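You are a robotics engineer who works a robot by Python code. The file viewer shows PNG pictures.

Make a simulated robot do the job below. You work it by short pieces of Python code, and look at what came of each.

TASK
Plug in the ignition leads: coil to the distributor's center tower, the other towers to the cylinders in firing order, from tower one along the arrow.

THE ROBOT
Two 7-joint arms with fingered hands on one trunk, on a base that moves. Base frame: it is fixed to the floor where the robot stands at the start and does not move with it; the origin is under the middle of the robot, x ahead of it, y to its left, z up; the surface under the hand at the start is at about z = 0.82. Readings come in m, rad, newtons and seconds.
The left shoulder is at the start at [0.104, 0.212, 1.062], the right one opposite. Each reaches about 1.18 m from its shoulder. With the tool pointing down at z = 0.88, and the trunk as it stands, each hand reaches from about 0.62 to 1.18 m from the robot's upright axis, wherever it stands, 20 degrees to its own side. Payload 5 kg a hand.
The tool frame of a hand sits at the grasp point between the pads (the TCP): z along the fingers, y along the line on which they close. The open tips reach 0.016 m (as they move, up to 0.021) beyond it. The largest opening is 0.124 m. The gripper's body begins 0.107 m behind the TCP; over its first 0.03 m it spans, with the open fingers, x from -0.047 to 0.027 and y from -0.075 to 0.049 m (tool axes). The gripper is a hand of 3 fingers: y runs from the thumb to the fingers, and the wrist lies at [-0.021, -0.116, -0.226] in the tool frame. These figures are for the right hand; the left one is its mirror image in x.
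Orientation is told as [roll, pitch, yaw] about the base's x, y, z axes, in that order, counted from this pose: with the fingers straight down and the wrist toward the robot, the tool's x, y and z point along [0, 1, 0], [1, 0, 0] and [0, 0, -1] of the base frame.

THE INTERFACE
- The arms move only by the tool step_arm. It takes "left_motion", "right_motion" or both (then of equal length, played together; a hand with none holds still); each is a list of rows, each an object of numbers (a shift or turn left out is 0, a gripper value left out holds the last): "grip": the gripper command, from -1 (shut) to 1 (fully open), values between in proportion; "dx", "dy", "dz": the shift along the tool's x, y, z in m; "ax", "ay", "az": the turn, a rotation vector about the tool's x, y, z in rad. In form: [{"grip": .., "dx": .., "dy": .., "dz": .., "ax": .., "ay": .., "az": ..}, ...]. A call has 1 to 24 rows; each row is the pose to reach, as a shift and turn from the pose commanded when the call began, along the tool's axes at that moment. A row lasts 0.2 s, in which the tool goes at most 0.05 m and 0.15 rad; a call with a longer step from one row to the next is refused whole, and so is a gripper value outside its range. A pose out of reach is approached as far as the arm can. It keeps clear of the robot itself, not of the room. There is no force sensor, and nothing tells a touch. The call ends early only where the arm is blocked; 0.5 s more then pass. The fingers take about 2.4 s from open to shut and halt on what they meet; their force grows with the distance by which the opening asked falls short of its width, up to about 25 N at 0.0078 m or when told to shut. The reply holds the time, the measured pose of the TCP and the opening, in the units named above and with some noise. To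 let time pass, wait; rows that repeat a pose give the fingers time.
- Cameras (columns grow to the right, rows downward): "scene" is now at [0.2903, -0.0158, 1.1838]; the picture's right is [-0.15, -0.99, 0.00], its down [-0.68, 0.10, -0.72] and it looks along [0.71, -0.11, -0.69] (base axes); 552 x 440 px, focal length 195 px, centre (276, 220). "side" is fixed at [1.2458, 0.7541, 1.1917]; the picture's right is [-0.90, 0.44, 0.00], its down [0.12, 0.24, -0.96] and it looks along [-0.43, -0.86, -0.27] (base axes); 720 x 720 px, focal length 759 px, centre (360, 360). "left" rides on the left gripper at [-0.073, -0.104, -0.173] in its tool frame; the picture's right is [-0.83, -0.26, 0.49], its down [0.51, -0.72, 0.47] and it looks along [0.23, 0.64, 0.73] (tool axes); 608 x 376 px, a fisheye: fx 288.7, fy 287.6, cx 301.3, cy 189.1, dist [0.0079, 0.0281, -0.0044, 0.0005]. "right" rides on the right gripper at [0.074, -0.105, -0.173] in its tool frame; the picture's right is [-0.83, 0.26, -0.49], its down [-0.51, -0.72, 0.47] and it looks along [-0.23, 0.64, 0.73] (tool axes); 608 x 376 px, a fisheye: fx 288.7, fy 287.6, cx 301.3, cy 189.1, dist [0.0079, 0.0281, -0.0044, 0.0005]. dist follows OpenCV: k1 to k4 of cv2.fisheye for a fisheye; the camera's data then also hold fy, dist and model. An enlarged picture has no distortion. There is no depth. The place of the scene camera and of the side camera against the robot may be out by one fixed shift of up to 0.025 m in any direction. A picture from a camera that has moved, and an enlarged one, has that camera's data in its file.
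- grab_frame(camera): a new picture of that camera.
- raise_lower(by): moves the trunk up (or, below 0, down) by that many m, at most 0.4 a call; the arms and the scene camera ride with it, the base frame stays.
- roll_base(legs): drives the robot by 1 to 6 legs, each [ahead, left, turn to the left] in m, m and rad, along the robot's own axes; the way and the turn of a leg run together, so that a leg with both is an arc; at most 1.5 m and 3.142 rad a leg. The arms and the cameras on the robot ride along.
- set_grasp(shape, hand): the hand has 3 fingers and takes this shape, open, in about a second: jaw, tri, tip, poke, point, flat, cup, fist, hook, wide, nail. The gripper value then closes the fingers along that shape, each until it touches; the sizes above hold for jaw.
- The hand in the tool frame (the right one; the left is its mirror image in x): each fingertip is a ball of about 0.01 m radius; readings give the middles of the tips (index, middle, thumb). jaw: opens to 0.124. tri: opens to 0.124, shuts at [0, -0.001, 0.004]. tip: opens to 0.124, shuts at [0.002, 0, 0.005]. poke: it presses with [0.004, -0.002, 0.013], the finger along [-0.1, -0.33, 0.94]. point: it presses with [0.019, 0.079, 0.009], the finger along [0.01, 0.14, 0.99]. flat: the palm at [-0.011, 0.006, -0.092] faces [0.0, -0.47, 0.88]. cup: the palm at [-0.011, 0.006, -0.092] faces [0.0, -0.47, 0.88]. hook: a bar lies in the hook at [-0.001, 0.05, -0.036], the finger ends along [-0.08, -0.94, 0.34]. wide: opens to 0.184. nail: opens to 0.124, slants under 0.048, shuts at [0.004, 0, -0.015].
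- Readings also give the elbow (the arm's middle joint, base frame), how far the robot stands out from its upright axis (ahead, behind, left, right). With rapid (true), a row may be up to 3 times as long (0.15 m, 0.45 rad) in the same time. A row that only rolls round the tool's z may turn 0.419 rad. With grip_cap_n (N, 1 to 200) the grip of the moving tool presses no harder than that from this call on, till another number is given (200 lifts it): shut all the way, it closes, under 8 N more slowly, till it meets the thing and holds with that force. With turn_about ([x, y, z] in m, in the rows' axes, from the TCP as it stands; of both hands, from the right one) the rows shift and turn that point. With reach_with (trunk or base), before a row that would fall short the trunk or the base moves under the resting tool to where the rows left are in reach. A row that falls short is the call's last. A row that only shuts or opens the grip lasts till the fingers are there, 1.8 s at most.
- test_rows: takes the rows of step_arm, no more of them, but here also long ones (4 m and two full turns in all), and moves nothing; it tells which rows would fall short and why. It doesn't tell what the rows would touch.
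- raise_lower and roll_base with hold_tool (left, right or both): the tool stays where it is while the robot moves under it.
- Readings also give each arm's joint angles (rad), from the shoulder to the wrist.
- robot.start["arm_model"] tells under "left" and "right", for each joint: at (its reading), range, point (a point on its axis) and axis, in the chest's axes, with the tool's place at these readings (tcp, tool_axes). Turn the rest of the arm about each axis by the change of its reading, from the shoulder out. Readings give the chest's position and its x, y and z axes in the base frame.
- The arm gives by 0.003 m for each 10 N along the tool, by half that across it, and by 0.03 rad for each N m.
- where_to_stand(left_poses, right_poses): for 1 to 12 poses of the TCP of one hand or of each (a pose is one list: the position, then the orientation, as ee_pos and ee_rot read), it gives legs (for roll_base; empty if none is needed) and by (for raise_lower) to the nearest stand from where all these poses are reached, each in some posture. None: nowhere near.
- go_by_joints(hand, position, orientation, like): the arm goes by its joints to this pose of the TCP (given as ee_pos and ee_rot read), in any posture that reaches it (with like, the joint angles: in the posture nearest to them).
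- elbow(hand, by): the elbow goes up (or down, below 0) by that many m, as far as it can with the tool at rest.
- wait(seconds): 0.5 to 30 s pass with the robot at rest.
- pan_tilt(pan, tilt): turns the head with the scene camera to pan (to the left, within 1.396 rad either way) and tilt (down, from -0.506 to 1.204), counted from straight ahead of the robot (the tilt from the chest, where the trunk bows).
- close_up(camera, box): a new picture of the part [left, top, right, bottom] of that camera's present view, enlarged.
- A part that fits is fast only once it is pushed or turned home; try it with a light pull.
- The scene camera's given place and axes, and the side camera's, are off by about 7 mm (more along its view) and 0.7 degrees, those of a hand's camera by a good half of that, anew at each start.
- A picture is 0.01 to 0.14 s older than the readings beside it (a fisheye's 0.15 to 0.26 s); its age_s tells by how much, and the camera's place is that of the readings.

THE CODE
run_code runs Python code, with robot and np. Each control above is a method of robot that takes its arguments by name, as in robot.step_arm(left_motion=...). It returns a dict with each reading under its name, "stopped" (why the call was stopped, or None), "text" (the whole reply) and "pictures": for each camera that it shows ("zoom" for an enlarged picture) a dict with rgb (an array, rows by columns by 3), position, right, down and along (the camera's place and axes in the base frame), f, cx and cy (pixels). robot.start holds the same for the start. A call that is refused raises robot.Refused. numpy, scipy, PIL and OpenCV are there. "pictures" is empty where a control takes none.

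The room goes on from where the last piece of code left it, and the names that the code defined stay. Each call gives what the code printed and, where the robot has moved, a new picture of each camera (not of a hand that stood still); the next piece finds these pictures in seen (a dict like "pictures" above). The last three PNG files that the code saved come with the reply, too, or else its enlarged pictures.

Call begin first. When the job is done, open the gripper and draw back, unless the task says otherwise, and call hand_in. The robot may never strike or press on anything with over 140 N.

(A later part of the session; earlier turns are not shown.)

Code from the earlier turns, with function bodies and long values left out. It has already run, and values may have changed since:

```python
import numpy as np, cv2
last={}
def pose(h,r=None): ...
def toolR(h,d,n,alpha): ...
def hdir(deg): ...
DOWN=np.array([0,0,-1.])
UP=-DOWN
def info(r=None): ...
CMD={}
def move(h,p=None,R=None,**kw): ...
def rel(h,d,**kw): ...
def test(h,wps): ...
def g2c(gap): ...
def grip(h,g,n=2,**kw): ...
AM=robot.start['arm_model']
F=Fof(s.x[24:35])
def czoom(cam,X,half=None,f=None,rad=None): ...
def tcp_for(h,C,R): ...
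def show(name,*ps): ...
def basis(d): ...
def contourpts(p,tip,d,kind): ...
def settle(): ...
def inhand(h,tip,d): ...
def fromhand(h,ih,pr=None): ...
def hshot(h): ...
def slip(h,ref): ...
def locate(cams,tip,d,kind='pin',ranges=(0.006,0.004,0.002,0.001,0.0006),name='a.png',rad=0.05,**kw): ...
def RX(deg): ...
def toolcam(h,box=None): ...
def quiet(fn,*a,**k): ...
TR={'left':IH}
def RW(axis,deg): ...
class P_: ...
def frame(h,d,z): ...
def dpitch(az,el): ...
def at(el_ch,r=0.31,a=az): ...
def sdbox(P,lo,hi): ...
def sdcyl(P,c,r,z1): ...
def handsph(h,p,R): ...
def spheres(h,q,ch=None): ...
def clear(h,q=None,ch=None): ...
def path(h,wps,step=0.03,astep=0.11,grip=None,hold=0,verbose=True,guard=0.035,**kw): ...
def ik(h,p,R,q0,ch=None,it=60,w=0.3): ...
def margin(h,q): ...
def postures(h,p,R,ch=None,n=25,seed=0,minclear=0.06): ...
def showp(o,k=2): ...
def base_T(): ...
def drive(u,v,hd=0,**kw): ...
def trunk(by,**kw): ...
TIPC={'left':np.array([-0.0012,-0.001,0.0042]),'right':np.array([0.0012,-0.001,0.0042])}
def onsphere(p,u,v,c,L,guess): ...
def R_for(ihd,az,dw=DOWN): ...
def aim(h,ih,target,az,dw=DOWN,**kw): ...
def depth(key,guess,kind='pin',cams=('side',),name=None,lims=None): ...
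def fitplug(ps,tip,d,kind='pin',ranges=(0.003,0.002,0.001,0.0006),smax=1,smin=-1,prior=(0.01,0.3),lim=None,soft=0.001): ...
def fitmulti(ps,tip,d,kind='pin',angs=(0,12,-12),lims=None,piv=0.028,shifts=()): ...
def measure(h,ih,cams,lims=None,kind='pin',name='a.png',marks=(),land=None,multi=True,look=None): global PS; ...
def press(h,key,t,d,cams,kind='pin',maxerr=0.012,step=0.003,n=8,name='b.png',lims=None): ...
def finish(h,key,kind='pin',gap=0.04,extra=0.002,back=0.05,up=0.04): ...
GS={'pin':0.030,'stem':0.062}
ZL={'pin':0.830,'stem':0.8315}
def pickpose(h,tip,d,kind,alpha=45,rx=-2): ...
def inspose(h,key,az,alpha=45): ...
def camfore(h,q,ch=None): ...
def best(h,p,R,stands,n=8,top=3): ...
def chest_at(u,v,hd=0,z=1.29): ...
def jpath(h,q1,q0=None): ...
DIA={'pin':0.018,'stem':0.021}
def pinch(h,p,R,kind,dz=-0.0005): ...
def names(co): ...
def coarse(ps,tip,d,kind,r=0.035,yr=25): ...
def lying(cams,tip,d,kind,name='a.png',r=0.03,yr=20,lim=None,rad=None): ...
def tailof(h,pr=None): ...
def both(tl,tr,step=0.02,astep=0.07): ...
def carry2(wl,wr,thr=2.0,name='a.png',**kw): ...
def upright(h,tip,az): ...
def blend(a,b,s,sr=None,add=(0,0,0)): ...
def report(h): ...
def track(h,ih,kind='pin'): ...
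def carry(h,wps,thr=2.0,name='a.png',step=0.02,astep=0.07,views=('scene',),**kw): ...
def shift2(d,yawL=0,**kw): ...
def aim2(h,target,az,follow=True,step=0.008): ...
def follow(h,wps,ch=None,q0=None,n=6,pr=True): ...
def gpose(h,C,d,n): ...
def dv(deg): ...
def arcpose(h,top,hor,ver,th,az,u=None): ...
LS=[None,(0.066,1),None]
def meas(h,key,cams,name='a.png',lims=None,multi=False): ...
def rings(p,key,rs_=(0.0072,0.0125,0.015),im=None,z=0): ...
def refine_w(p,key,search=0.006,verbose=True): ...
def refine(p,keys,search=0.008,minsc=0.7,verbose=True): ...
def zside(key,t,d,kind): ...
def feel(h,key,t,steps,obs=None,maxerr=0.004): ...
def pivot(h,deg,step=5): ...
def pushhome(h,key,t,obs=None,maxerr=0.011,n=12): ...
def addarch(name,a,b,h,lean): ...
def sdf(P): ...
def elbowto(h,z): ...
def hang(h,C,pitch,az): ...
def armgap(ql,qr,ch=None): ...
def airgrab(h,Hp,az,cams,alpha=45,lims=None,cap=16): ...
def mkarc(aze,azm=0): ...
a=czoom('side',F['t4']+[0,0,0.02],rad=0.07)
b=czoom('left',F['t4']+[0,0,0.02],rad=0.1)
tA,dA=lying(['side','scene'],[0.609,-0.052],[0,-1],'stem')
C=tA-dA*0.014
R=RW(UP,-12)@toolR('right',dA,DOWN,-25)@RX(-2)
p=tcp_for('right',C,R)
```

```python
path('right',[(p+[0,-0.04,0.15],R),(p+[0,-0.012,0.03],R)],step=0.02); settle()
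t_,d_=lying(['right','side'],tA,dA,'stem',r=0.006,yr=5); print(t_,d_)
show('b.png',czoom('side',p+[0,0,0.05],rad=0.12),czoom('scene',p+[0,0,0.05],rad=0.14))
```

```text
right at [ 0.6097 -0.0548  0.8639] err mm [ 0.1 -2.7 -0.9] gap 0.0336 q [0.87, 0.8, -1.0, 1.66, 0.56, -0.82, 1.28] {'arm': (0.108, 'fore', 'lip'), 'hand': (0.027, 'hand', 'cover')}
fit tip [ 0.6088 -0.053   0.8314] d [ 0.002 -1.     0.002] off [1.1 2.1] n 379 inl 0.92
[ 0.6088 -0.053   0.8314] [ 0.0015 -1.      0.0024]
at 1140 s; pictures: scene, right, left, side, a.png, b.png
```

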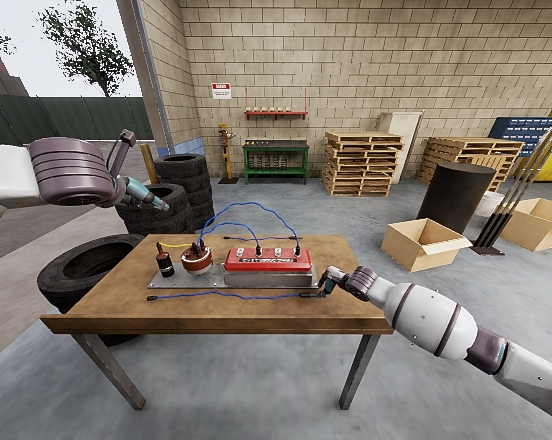

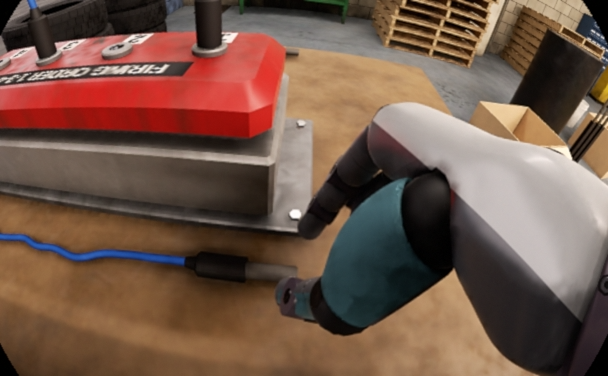

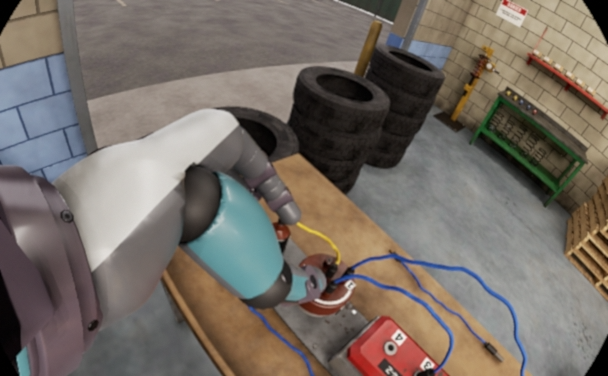

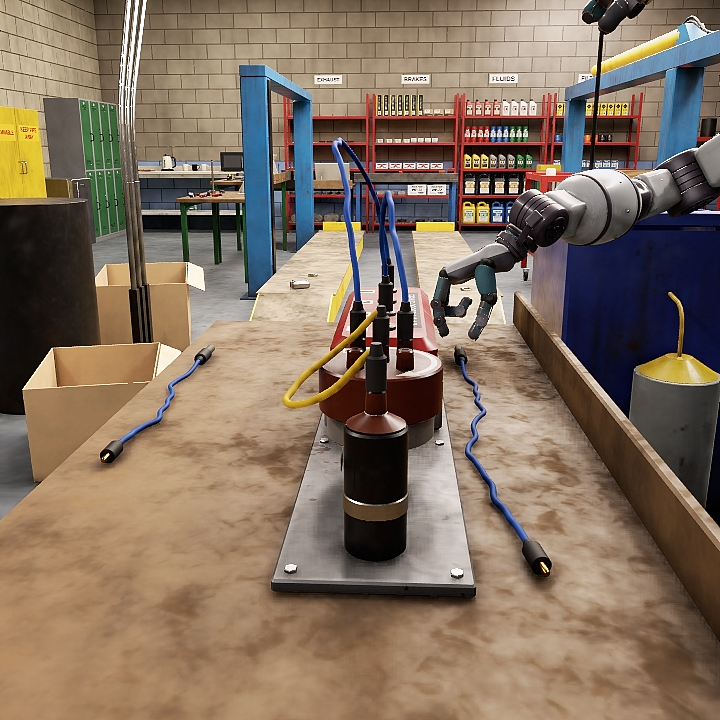

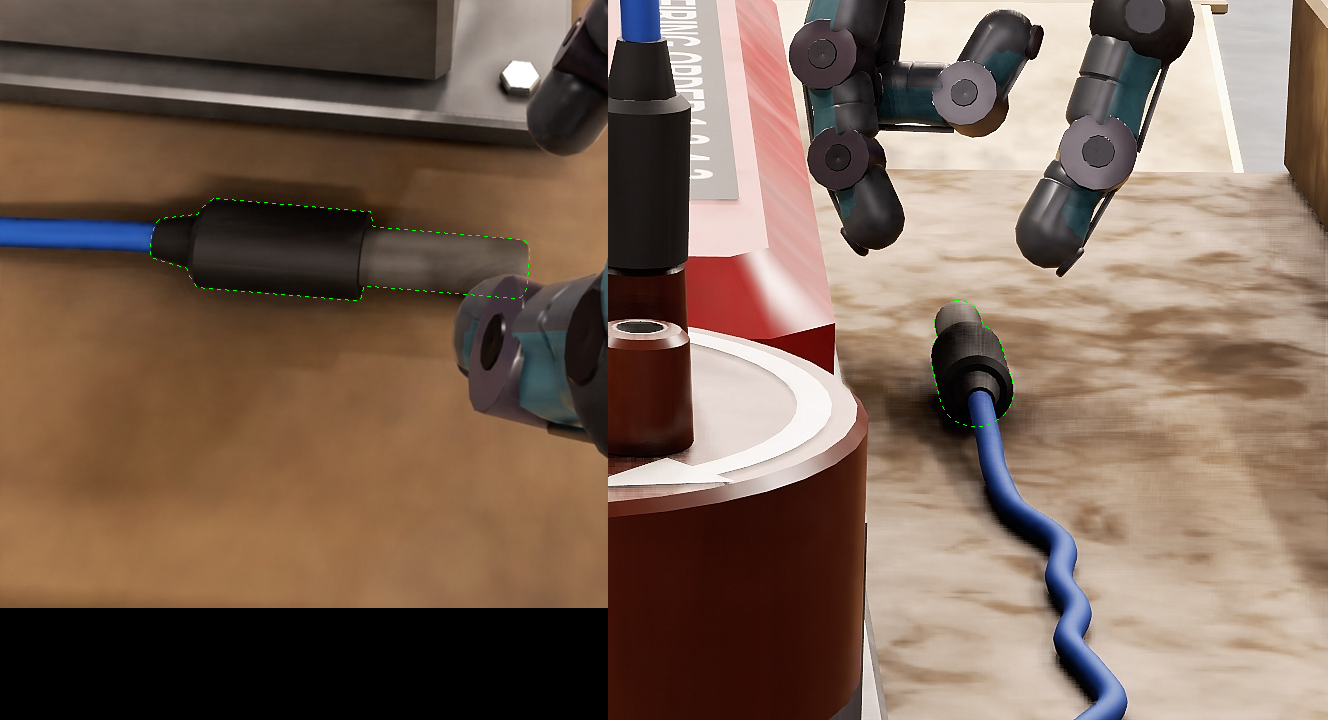

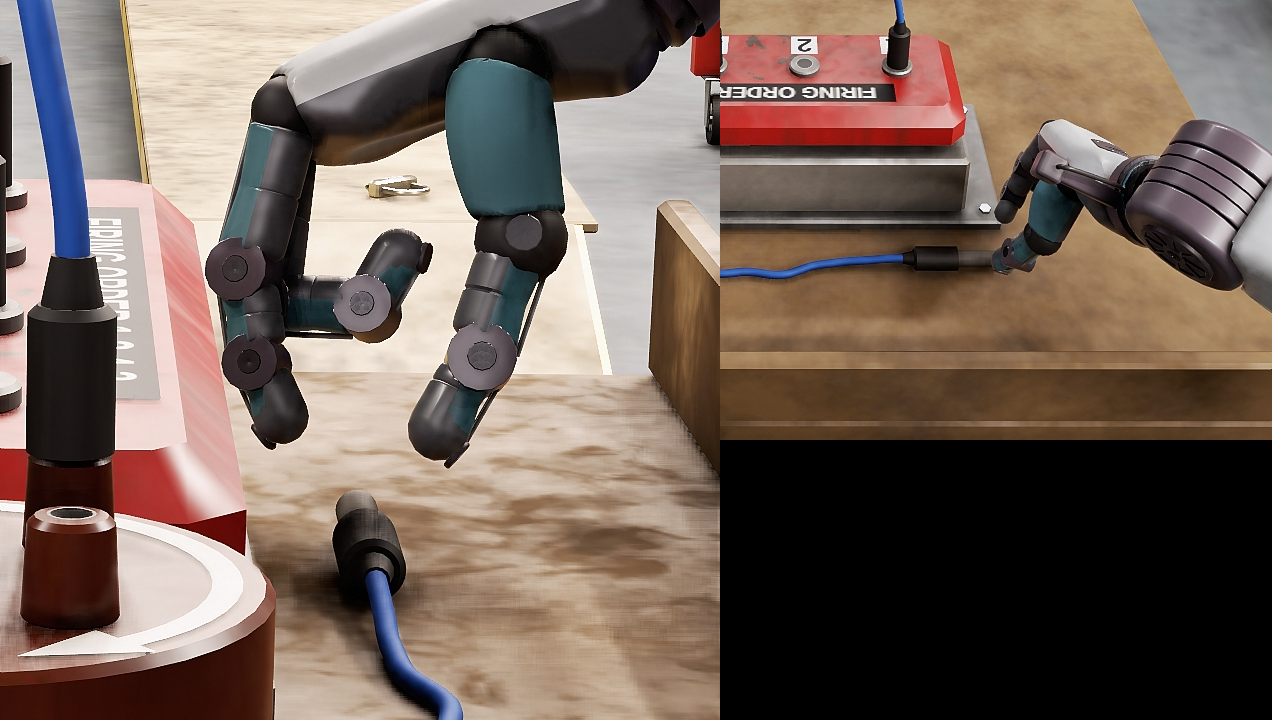

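```python
tA,dA=t_,d_
C=tA-dA*0.017; C[2]=0.8325
R=RW(UP,-6)@toolR('right',[0,-1,0],DOWN,-25)@RX(2); p=tcp_for('right',C,R)
grip('right',g2c(0.027),grip_cap_n=12)
move('right',p+[0,0,0.004],R,step=0.01); settle()
move('right',p,R,step=0.004); settle()
grip('right',-1,n=3,grip_cap_n=10); settle()
z1=czoom('right',C,rad=0.06); z2=czoom('side',C,rad=0.06)
rel('right',[0,0,0.005],step=0.005)
rel('right',[0,-0.09,0],step=0.015); settle()
show('a.png',z1,z2,czoom('right',pose('right')[0],rad=0.08)); info()
```

```text
gap 0.0284 tips [[0.0022, 0.023, 0.0043], [-0.0129, -0.0041, -0.0567], [0.0001, -0.0236, 0.0031]] None
right at [ 0.6109 -0.04    0.8389] err mm [ 1.3 -1.  -0.9] gap 0.0275 q [0.92, 0.78, -1.07, 1.55, 0.78, -0.74, 1.05] {'arm': (0.089, 'fore', 'lip'), 'hand': (0.008, 'hand', 'cover')}
right at [ 0.6102 -0.0396  0.8369] err mm [ 0.6 -0.6  1.1] gap 0.0276 q [0.92, 0.77, -1.07, 1.55, 0.78, -0.73, 1.05] {'arm': (0.087, 'fore', 'lip'), 'hand': (0.007, 'hand', 'cover')}
gap 0.0089 tips [[0.0038, 0.0124, 0.0053], [-0.0128, -0.0048, -0.064], [0.0002, -0.0166, 0.0031]] None
right at [ 0.6103 -0.0405  0.8407] err mm [ 0.7 -1.6 -0.1] gap 0.0092 q [0.92, 0.78, -1.07, 1.56, 0.78, -0.74, 1.05] {'arm': (0.09, 'fore', 'lip'), 'hand': (0.007, 'hand', 'cover')}
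right at [ 0.6085 -0.1305  0.8404] err mm [-1.1 -1.5 -0.4] gap 0.0071 q [0.93, 0.89, -1.08, 1.51, 0.97, -0.65, 0.88] {'arm': (0.094, 'fore', 'lip'), 'hand': (0.043, 'hand', 'table')}
left p [0.5207 0.4797 1.3036] z [ 0.64  -0.298 -0.708] x [-0.639  0.305 -0.706] gap 0.0435 tip elbow [0.018 0.779 1.469] 
   q [2.419, 1.225, -2.147, 2.231, -2.327, 1.309, -0.637] tips [[-0.0012, 0.0313, 0.0051], [0.0128, -0.0039, -0.0566], [-0.0002, -0.0319, 0.0026]]
right p [ 0.6085 -0.1302  0.8404] z [ 0.007  0.426 -0.905] x [0.097 0.9   0.425] gap 0.0061 tip elbow [ 0.11  -0.436  1.142] 
   q [0.927, 0.887, -1.075, 1.511, 0.965, -0.648, 0.878] tips [[0.003, 0.0134, 0.0065], [-0.013, -0.0034, -0.0672], [0.0002, -0.0154, 0.0042]]
base [-0.1509  0.1247] 0.013 chest [-0.1538  0.1242  1.3717] trunk [-0.551, 0.013] stopped None t 1149.6
at 1150 s; pictures: scene, right, side, a.png
```

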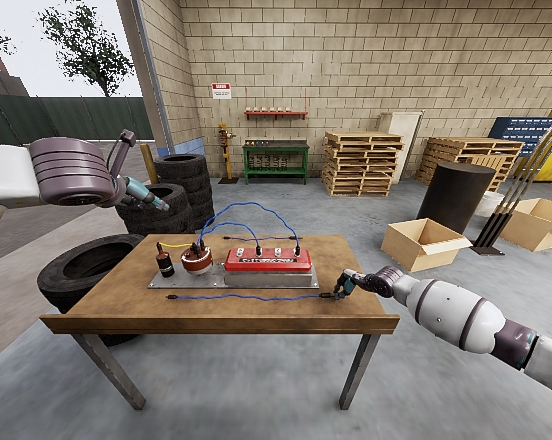

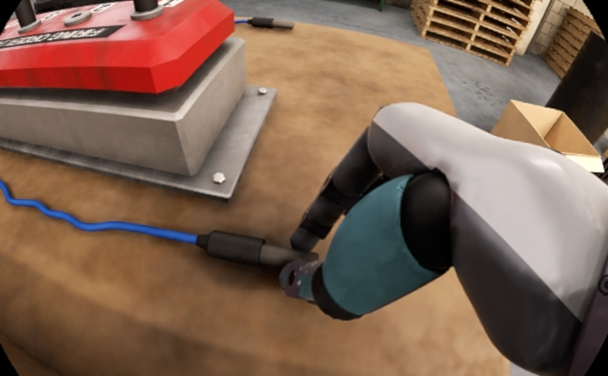

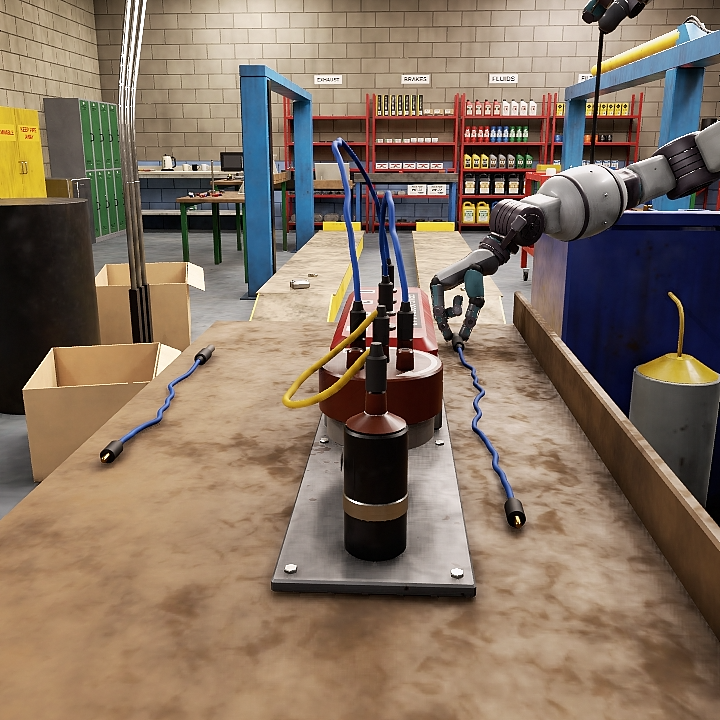

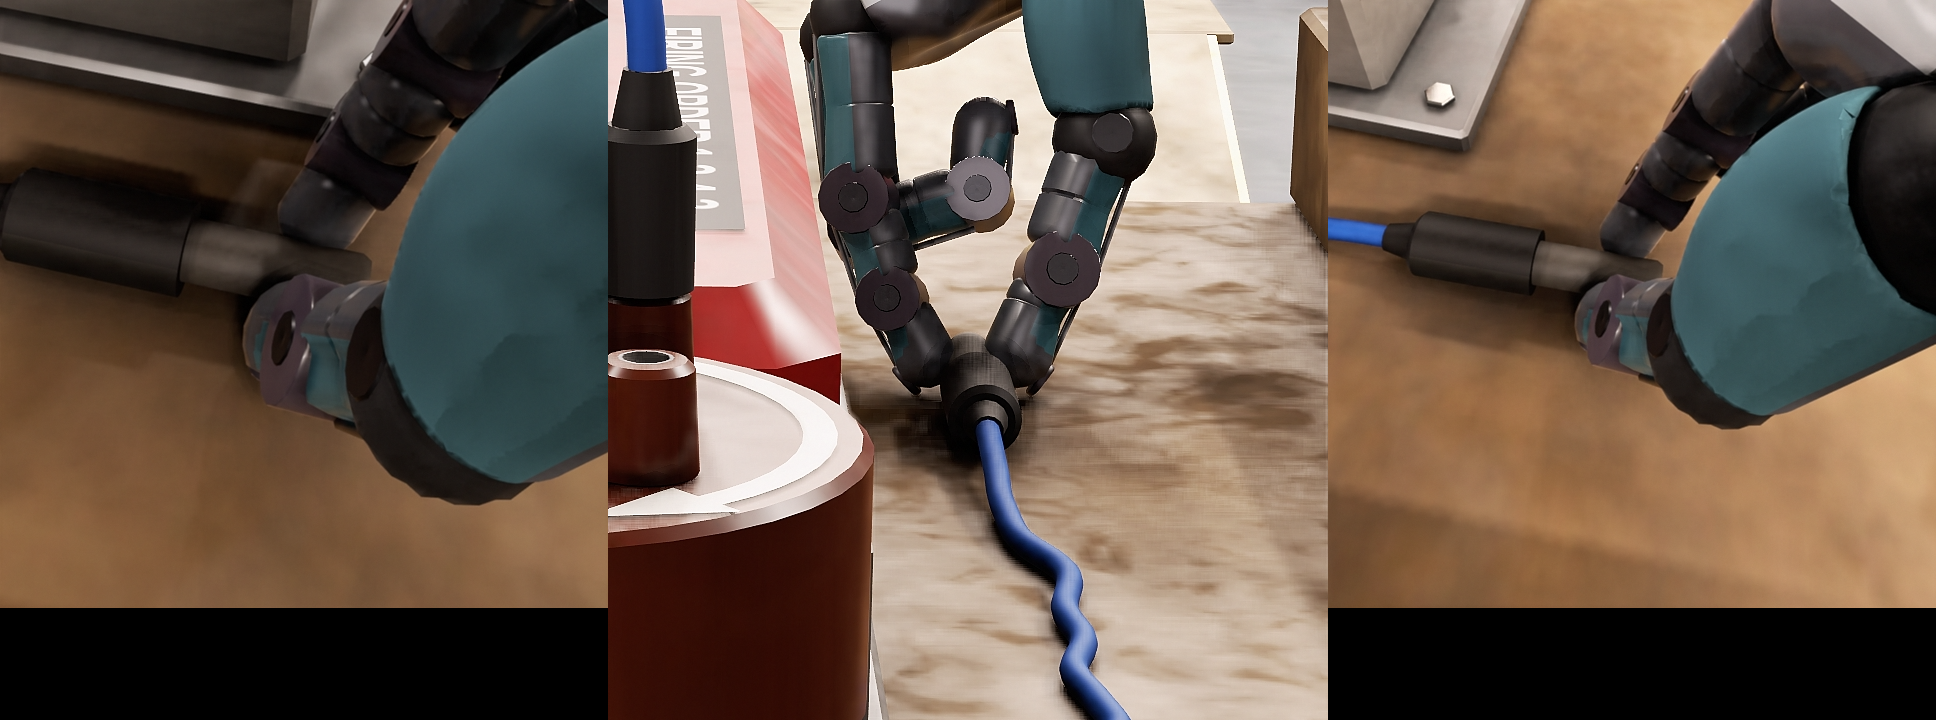

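```python
for tip,a in [((0.70,-0.29),-85),((0.72,-0.28),-70)]:
    p_,R_=pickpose('right',[*tip,0.8315],hdir(a),'stem',45); print(tip,a)
    best('right',p_,R_,[(u,v,0,z) for u in (-0.14,0.0) for v in (0.125,-0.05,-0.2) for z in (1.372,1.29)],n=6,top=5)
```

```text
(0.7, -0.29) -85
   stand [ 0.   -0.05  0.    1.37] m 0.46 [ 1.52  0.46 -2.08  1.66  0.4  -1.55  1.25] elb [ 0.44 -0.44  1.25] {'arm': (0.092, 'fore', 'lip'), 'hand': (0.031, 'hand', 'table')} camf 0.109
   stand [-0.14 -0.2   0.    1.37] m 0.46 [ 1.48  0.05 -2.02  1.03  0.56 -1.36  1.06] elb [ 0.34 -0.41  1.23] {'arm': (0.085, 'fore', 'lip'), 'hand': (0.031, 'hand', 'table')} camf 0.109
   stand [-0.14 -0.05  0.    1.37] m 0.41 [ 1.57  0.29 -2.16  1.24  0.55 -1.26  1.14] elb [ 0.33 -0.37  1.27] {'arm': (0.089, 'fore', 'lip'), 'hand': (0.031, 'hand', 'table')} camf 0.109
   stand [0.   0.12 0.   1.37] m 0.36 [ 1.6   0.73 -2.21  1.73  0.3  -1.34  1.24] elb [ 0.39 -0.38  1.3 ] {'arm': (0.093, 'fore', 'lip'), 'hand': (0.031, 'hand', 'table')} camf 0.109
   stand [ 0.   -0.2   0.    1.37] m 0.35 [ 1.46  0.19 -2.    1.49  0.47 -1.65  1.23] elb [ 0.47 -0.47  1.22] {'arm': (0.09, 'fore', 'lip'), 'hand': (0.031, 'hand', 'table')} camf 0.109
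(0.72, -0.28) -70
   stand [-0.14  0.12  0.    1.29] m 0.86 [ 1.65  0.85 -1.7   1.66  0.23 -1.11  0.69] elb [ 0.24 -0.42  1.17] {'arm': (0.07, 'fore', 'lip'), 'hand': (0.026, 'cam', 'lip')} camf 0.109
   stand [0.   0.12 0.   1.29] m 0.49 [ 1.62  1.02 -1.79  2.02  0.12 -1.29  0.82] elb [ 0.32 -0.48  1.18] {'arm': (0.072, 'fore', 'lip'), 'hand': (0.026, 'cam', 'lip')} camf 0.109
   stand [ 0.   -0.2   0.    1.37] m 0.47 [ 1.51  0.24 -2.09  1.6   0.36 -1.49  1.17] elb [ 0.47 -0.5   1.25] {'arm': (0.083, 'fore', 'lip'), 'hand': (0.026, 'cam', 'lip')} camf 0.109
   stand [-0.14 -0.2   0.    1.37] m 0.43 [ 1.55  0.12 -2.14  1.19  0.49 -1.18  1.06] elb [ 0.34 -0.44  1.26] {'arm': (0.081, 'fore', 'lip'), 'hand': (0.026, 'cam', 'lip')} camf 0.109
   stand [ 0.   -0.05  0.    1.37] m 0.35 [ 1.6   0.49 -2.22  1.75  0.28 -1.36  1.23] elb [ 0.45 -0.46  1.29] {'arm': (0.086, 'fore', 'lip'), 'hand': (0.026, 'cam', 'lip')} camf 0.109
at 1150 s; pictures: none, as the robot has not moved
```

```python
p0,R0_=CMD['right']
wps=[(np.array([0.625,-0.19,p0[2]]),RW(UP,8)@R0_),(np.array([0.67,-0.245,p0[2]]),RW(UP,17)@R0_),(np.array([0.715,-0.275,p0[2]]),RW(UP,24)@R0_)]
path('right',wps,step=0.015,astep=0.06); settle()
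rel('right',[0,0,-0.004],step=0.004); grip('right',g2c(0.036),grip_cap_n=12)
rel('right',[0,0,0.05],step=0.015); settle()
pp=CMD['right'][0]
tA,dA=lying(['right','side'],pp[:2]+hdir(-72)[:2]*0.017,hdir(-72),'stem',r=0.015,yr=20); print(tA,dA)
```

```text
right at [ 0.7164 -0.2761  0.8385] err mm [ 1.4 -1.1 -2.3] gap 0.0059 q [1.18, 0.59, -0.91, 0.52, 1.79, -1.01, -0.62] {'arm': (0.108, 'fore', 'lip'), 'hand': (0.041, 'hand', 'table')}
right at [ 0.7154 -0.2755  0.8367] err mm [ 0.4 -0.5 -0.1] gap 0.0059 q [1.18, 0.58, -0.91, 0.5, 1.79, -1.01, -0.64] {'arm': (0.107, 'fore', 'lip'), 'hand': (0.039, 'hand', 'table')}
gap 0.0422 tips [[0.0007, 0.0317, 0.0051], [-0.0133, -0.0039, -0.0568], [0.0003, -0.0291, 0.0035]] None
right at [ 0.7157 -0.276   0.8848] err mm [ 0.7 -1.  -2. ] gap 0.0357 q [1.19, 0.66, -0.95, 0.66, 1.78, -1.02, -0.51] {'arm': (0.144, 'fore', 'lip'), 'hand': (0.088, 'hand', 'table')}
fit tip [ 0.6973 -0.2778  0.8272] d [-0.016 -0.999 -0.044] off [ 1.4 -1.6] n 111 inl 0.78
[ 0.6973 -0.2778  0.8272] [-0.0157 -0.9989 -0.0438]
at 1160 s; pictures: scene, right, side, a.png
```

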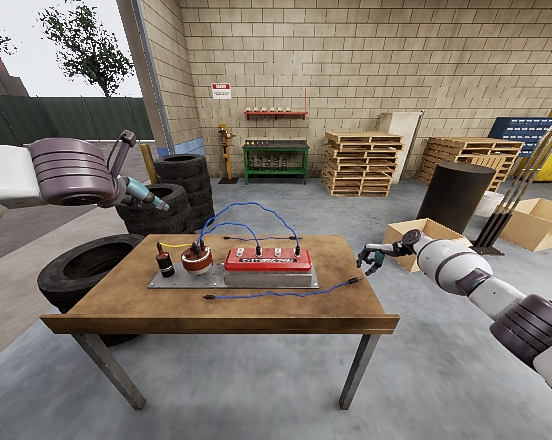

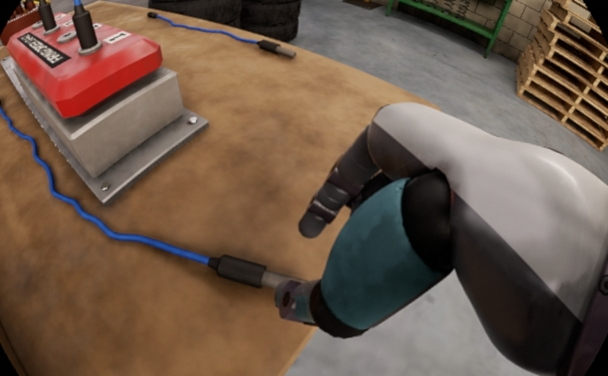

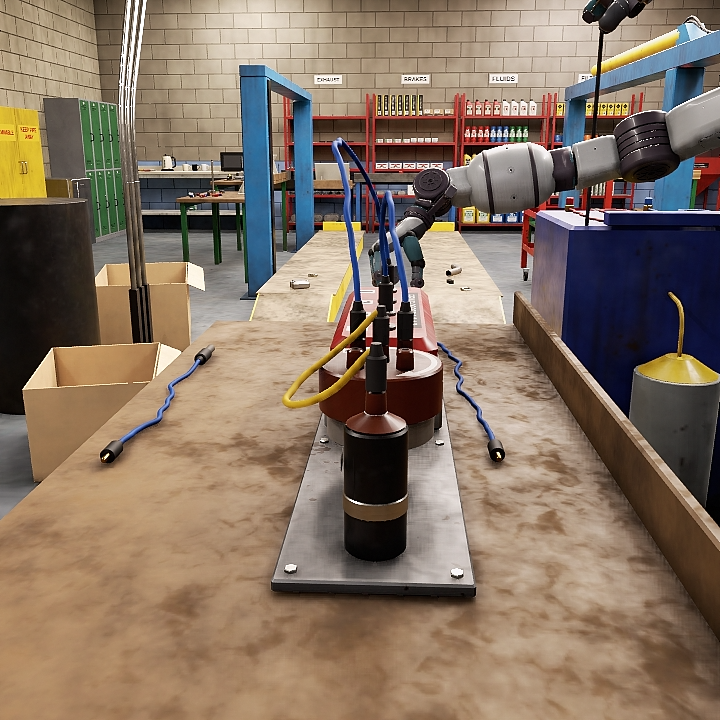

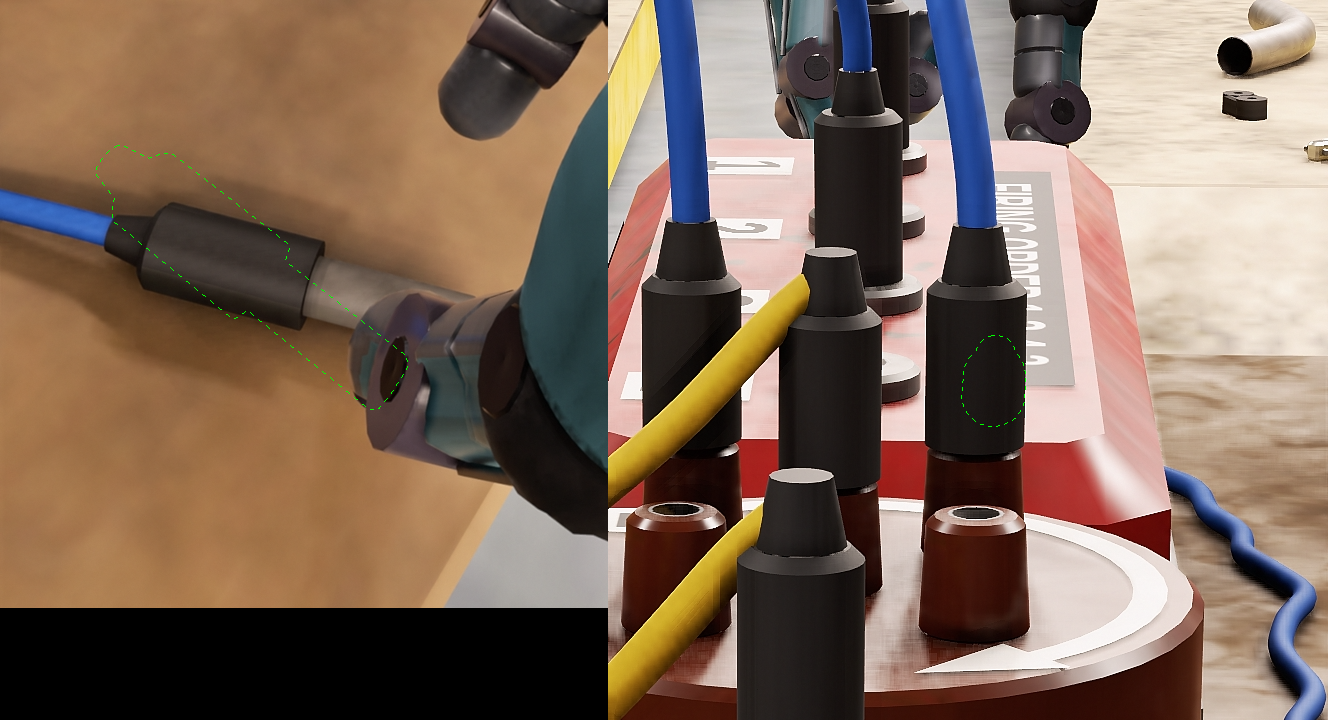

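```python
path('right',[(CMD['right'][0]+[-0.05,0.04,0.10],CMD['right'][1])]); settle()
tA,dA=lying(['right','scene'],[0.72,-0.285],hdir(-65),'stem',r=0.015,yr=15); print(tA,dA,np.degrees(np.arctan2(dA[1],dA[0])))
p,R=pickpose('right',tA,dA,'stem',45)
for st in [(-0.151,0.125,0,1.372),(-0.151,0.125,0,1.29),(-0.1,0.05,0,1.33)]:
    ch=chest_at(*st); print(st)
    q,e=ik('right',*CMD['right'],np.array(last['right_joint angles']),ch)
    follow('right',[(p+[0,0,0.15],R),(p,R)],ch=ch,q0=q)
```

```text
right at [ 0.6658 -0.236   0.9883] err mm [ 0.8 -1.   1.5] gap 0.0357 q [1.18, 0.88, -0.98, 1.17, 1.71, -0.99, -0.13] {'arm': (0.217, 'fore', 'lip'), 'hand': (0.189, 'hand', 'table')}
fit tip [ 0.7163 -0.285   0.833 ] d [ 0.368 -0.93   0.002] off [-0.7 -2. ] n 332 inl 0.63
[ 0.7163 -0.285   0.833 ] [ 0.3682 -0.9297  0.0017] -68.39405171623352
(-0.151, 0.125, 0, 1.372)
   [ 0.69 -0.23  0.99] [ 1.3   0.82 -1.38  1.59  0.29 -1.1   0.4 ] e 0.0000 elb [ 0.19 -0.41  1.23] [0.199, 0.128]
   [ 0.69 -0.23  0.84] [ 1.15  0.72 -1.42  1.38  0.1  -0.95  0.56] e 0.0000 elb [ 0.19 -0.38  1.16] [0.067, 0.017]
(-0.151, 0.125, 0, 1.29)
   [ 0.69 -0.23  0.99] [ 1.55  0.91 -1.27  1.79  0.37 -1.25  0.33] e 0.0000 elb [ 0.2  -0.44  1.16] [0.181, 0.128]
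   [ 0.69 -0.23  0.84] [ 1.39  0.85 -1.34  1.64  0.17 -1.1   0.47] e 0.0000 elb [ 0.2  -0.42  1.1 ] [0.055, 0.017]
(-0.1, 0.05, 0, 1.33)
   [ 0.69 -0.23  0.99] [ 1.43  0.83 -1.37  1.85  0.28 -1.35  0.47] e 0.0000 elb [ 0.26 -0.49  1.19] [0.187, 0.128]
   [ 0.69 -0.23  0.84] [ 1.27  0.76 -1.45  1.68  0.09 -1.21  0.6 ] e 0.0000 elb [ 0.25 -0.47  1.12] [0.061, 0.017]
at 1163 s; pictures: scene, right, side, a.png
```

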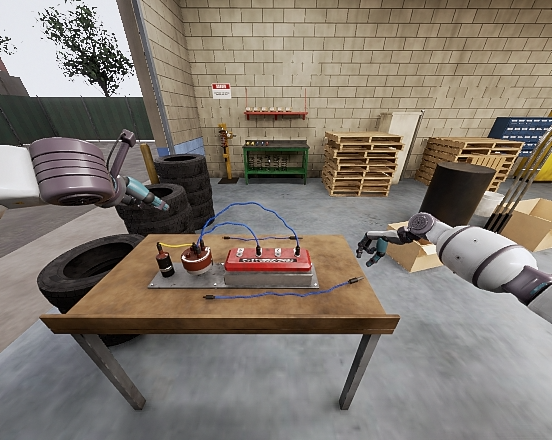

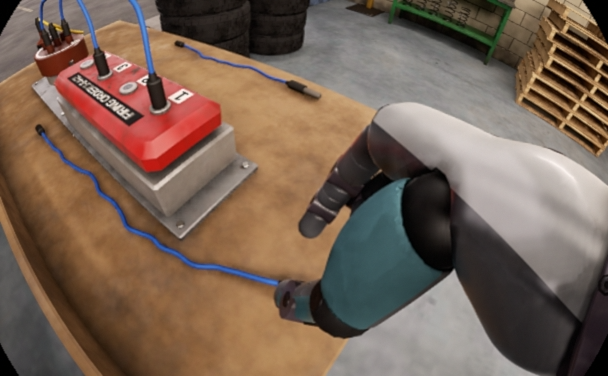

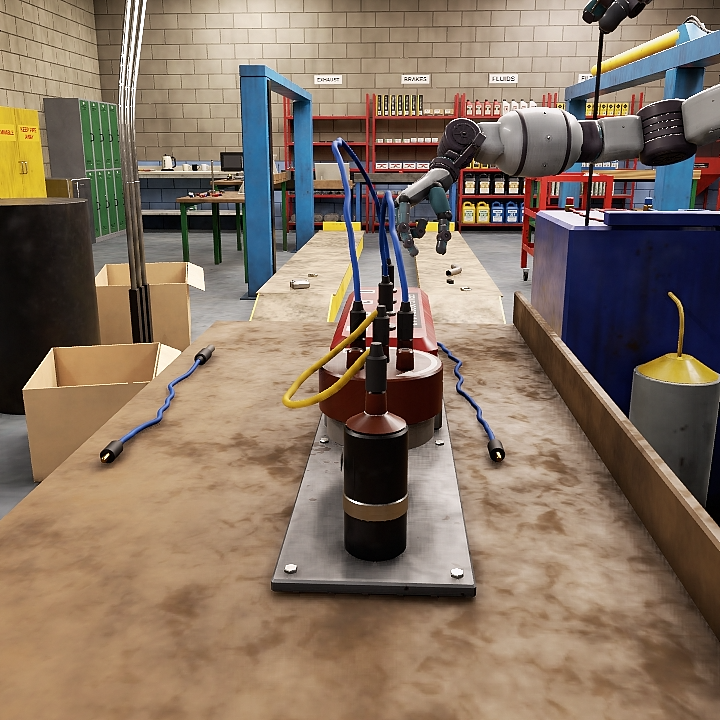

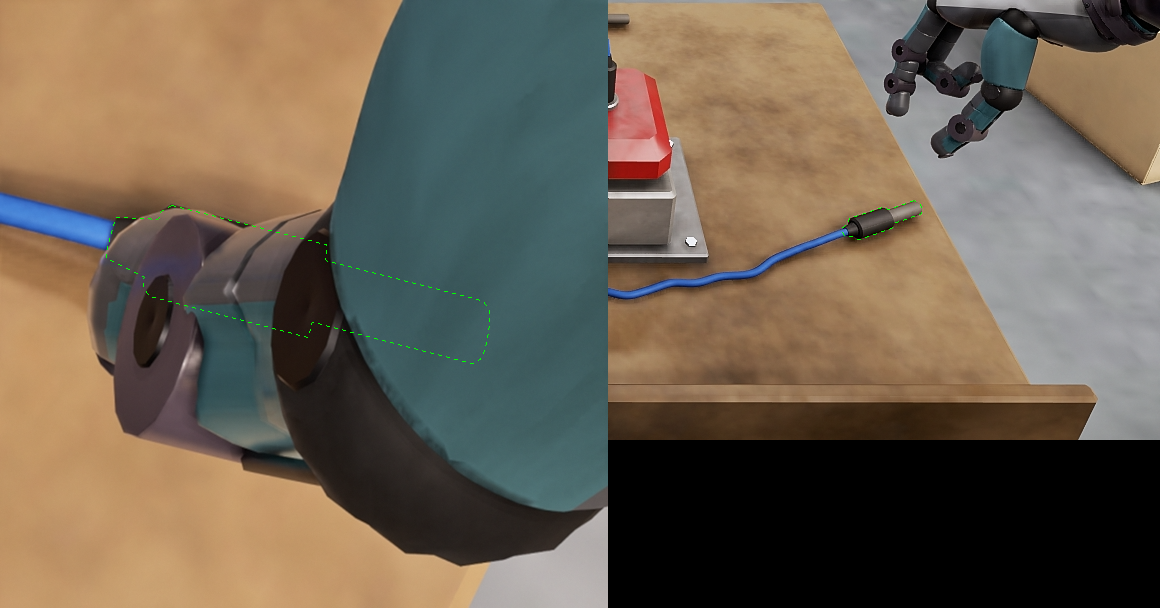

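```python
grip('right',g2c(0.042),grip_cap_n=12)
path('right',[(p+[0,0,0.15],R),(p+[0,0,0.035],R)],step=0.025,astep=0.1); settle()
tA,dA=lying(['right','scene'],tA,dA,'stem',r=0.006,yr=6); print(tA,dA,np.degrees(np.arctan2(dA[1],dA[0])))
show('b.png',czoom('side',[0.55,-0.12,0.93],rad=0.15),czoom('scene',[0.6,-0.15,0.9],rad=0.2))
```

```text
gap 0.0405 tips [[0.0017, 0.0305, 0.0051], [-0.0133, -0.0039, -0.0568], [-0.0004, -0.0316, 0.0033]] None
right at [ 0.6949 -0.2251  0.8692] err mm [ 1.4 -0.1 -1.1] gap 0.0405 q [1.16, 0.76, -1.38, 1.44, 0.14, -0.99, 0.51] {'arm': (0.098, 'fore', 'lip'), 'hand': (0.028, 'cam', 'lip')}
fit tip [ 0.7168 -0.2834  0.8297] d [ 0.376 -0.927 -0.007] off [-1.2 -0.8] n 312 inl 0.68
[ 0.7168 -0.2834  0.8297] [ 0.3761 -0.9266 -0.0072] -67.90881616907129
at 1169 s; pictures: scene, right, side, a.png, b.png
```

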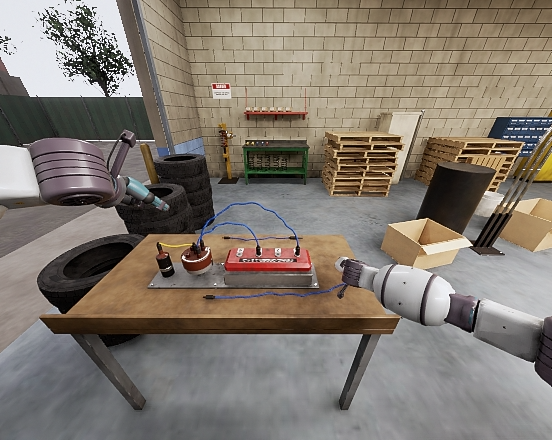

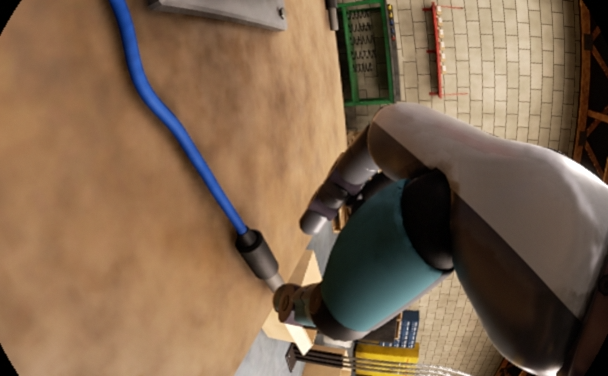

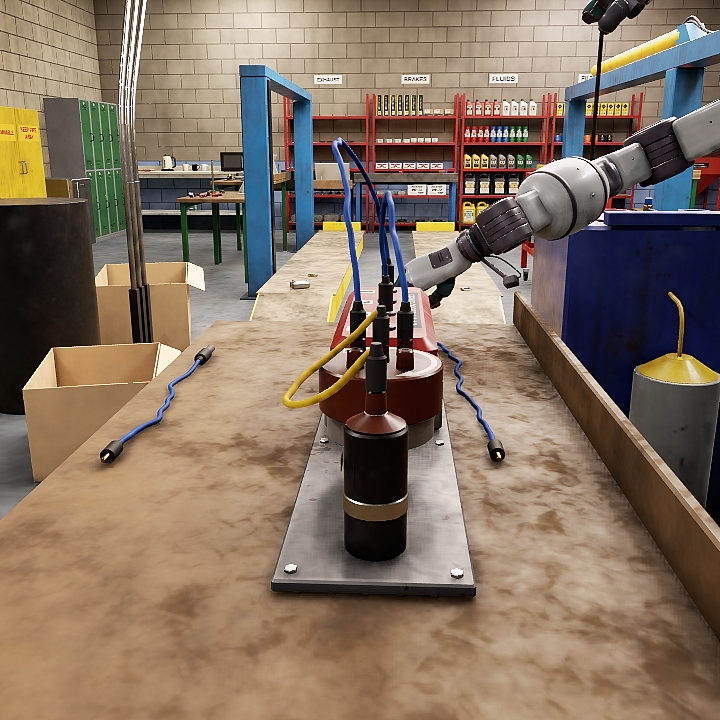

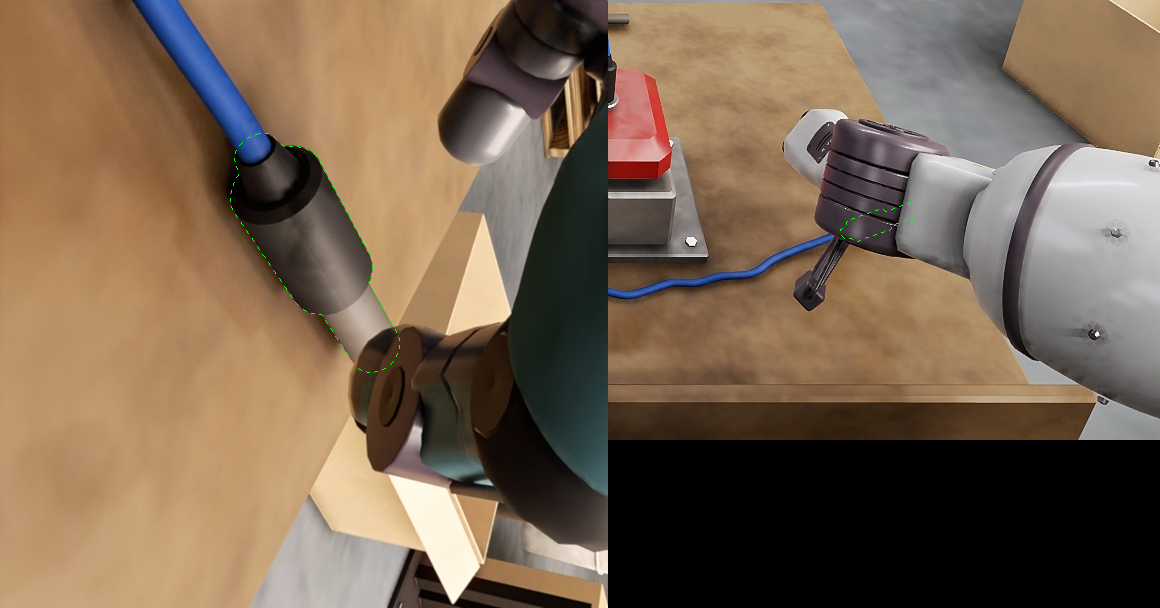

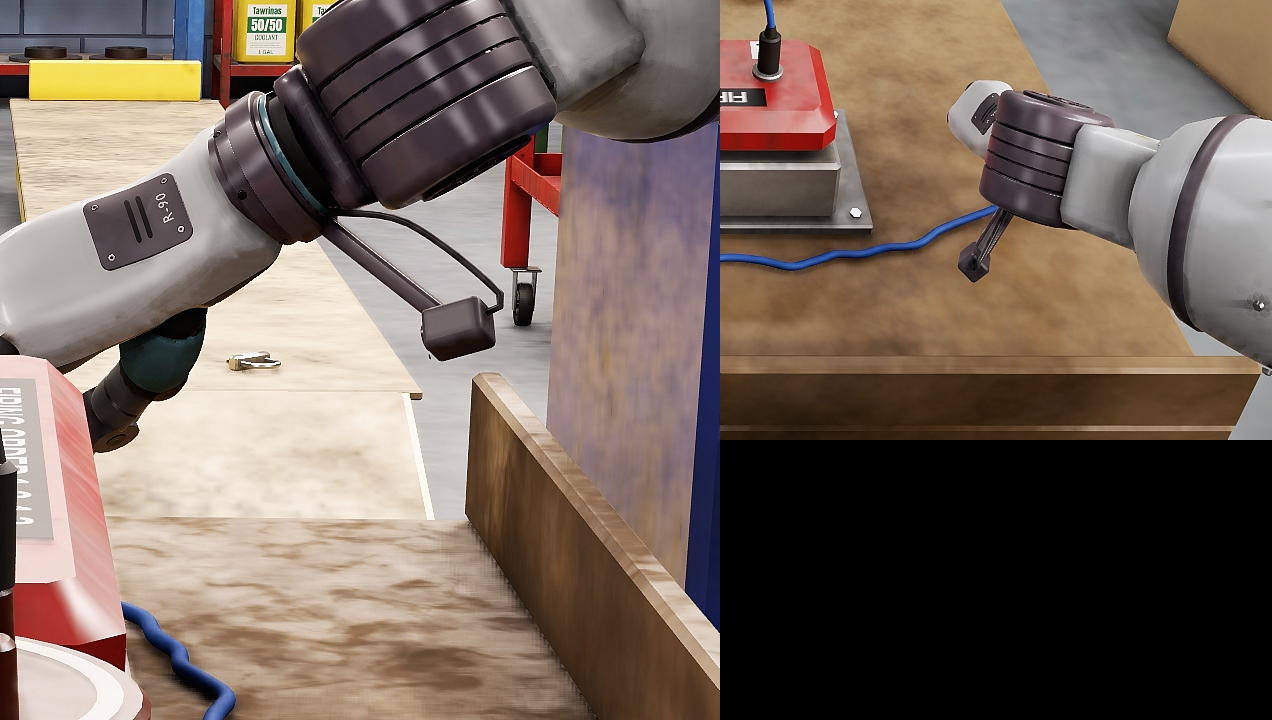

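```python
tA=np.array([0.7163,-0.2838,0.8315]); dA=hdir(-68.5)
p,R=pickpose('right',tA,dA,'stem',45)
move('right',p+[0,0,0.012],R,step=0.012); settle()
t_,d_=lying(['right'],tA,dA,'stem',r=0.004,yr=4,name='c.png')
o=pose('right')[0]+pose('right')[1]@np.array([0.074,-0.105,-0.173]); Cc=t_-d_*0.062; Cc=o+(Cc-o)*(0.8315-o[2])/(Cc[2]-o[2]); print('C',Cc,'planned',tA-dA*0.062)
pinch('right',p,R,'stem',dz=-0.001)
rel('right',[0,0,0.02],step=0.008); settle()
grip('right',-1,n=2,grip_cap_n=22); settle()
t,d=measure('right',inhand('right',tA+[0,0,0.02],dA),['right'],lims=[(0.05,1)],kind='stem'); TR['right']=inhand('right',t,d); report('right')
```

```text
right at [ 0.6947 -0.2256  0.8469] err mm [ 1.1 -1.8 -0.4] gap 0.0405 q [1.13, 0.74, -1.38, 1.41, 0.1, -0.97, 0.53] {'arm': (0.077, 'fore', 'lip'), 'hand': (0.018, 'cam', 'lip')}
fit tip [ 0.7162 -0.2866  0.8303] d [ 0.381 -0.924 -0.009] off [] n 153 inl 0.97
C [ 0.6914 -0.2284  0.8315] planned [ 0.6936 -0.2261  0.8315]
gap 0.0281 tips [[0.0018, 0.0239, 0.0049], [-0.0133, -0.0039, -0.0568], [0.0013, -0.024, 0.0025]] None
right at [ 0.6935 -0.2262  0.835 ] err mm [-0.1 -2.4  0.7] gap 0.0284 q [1.13, 0.74, -1.4, 1.39, 0.09, -0.95, 0.55] {'arm': (0.066, 'fore', 'lip'), 'hand': (0.017, 'cam', 'lip')}
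gap 0.0147 tips [[0.0013, 0.0193, 0.0063], [-0.0134, -0.0052, -0.0595], [0.0004, -0.0168, 0.0034]] None
tip dist 0.0368 err [0.9 0.  1.3]
right at [ 0.6954 -0.2269  0.8521] err mm [ 1.8 -3.1 -2.2] gap 0.015 q [1.15, 0.75, -1.39, 1.42, 0.12, -0.97, 0.53] {'arm': (0.083, 'fore', 'lip'), 'hand': (0.021, 'cam', 'lip')}
gap 0.0138 tips [[0.0031, 0.0189, 0.006], [-0.0116, -0.003, -0.0718], [-0.0003, -0.017, 0.0025]] None
multi fit tip [ 0.7215 -0.2841  0.8466] d [ 0.39  -0.921  0.   ] off [] n 88 inl 0.95
right alpha 45.0 side 0.1  s 63.8 mm  outward offset 3.4 mm  td 36.7
at 1179 s; pictures: scene, right, side, c.png, a.png
```

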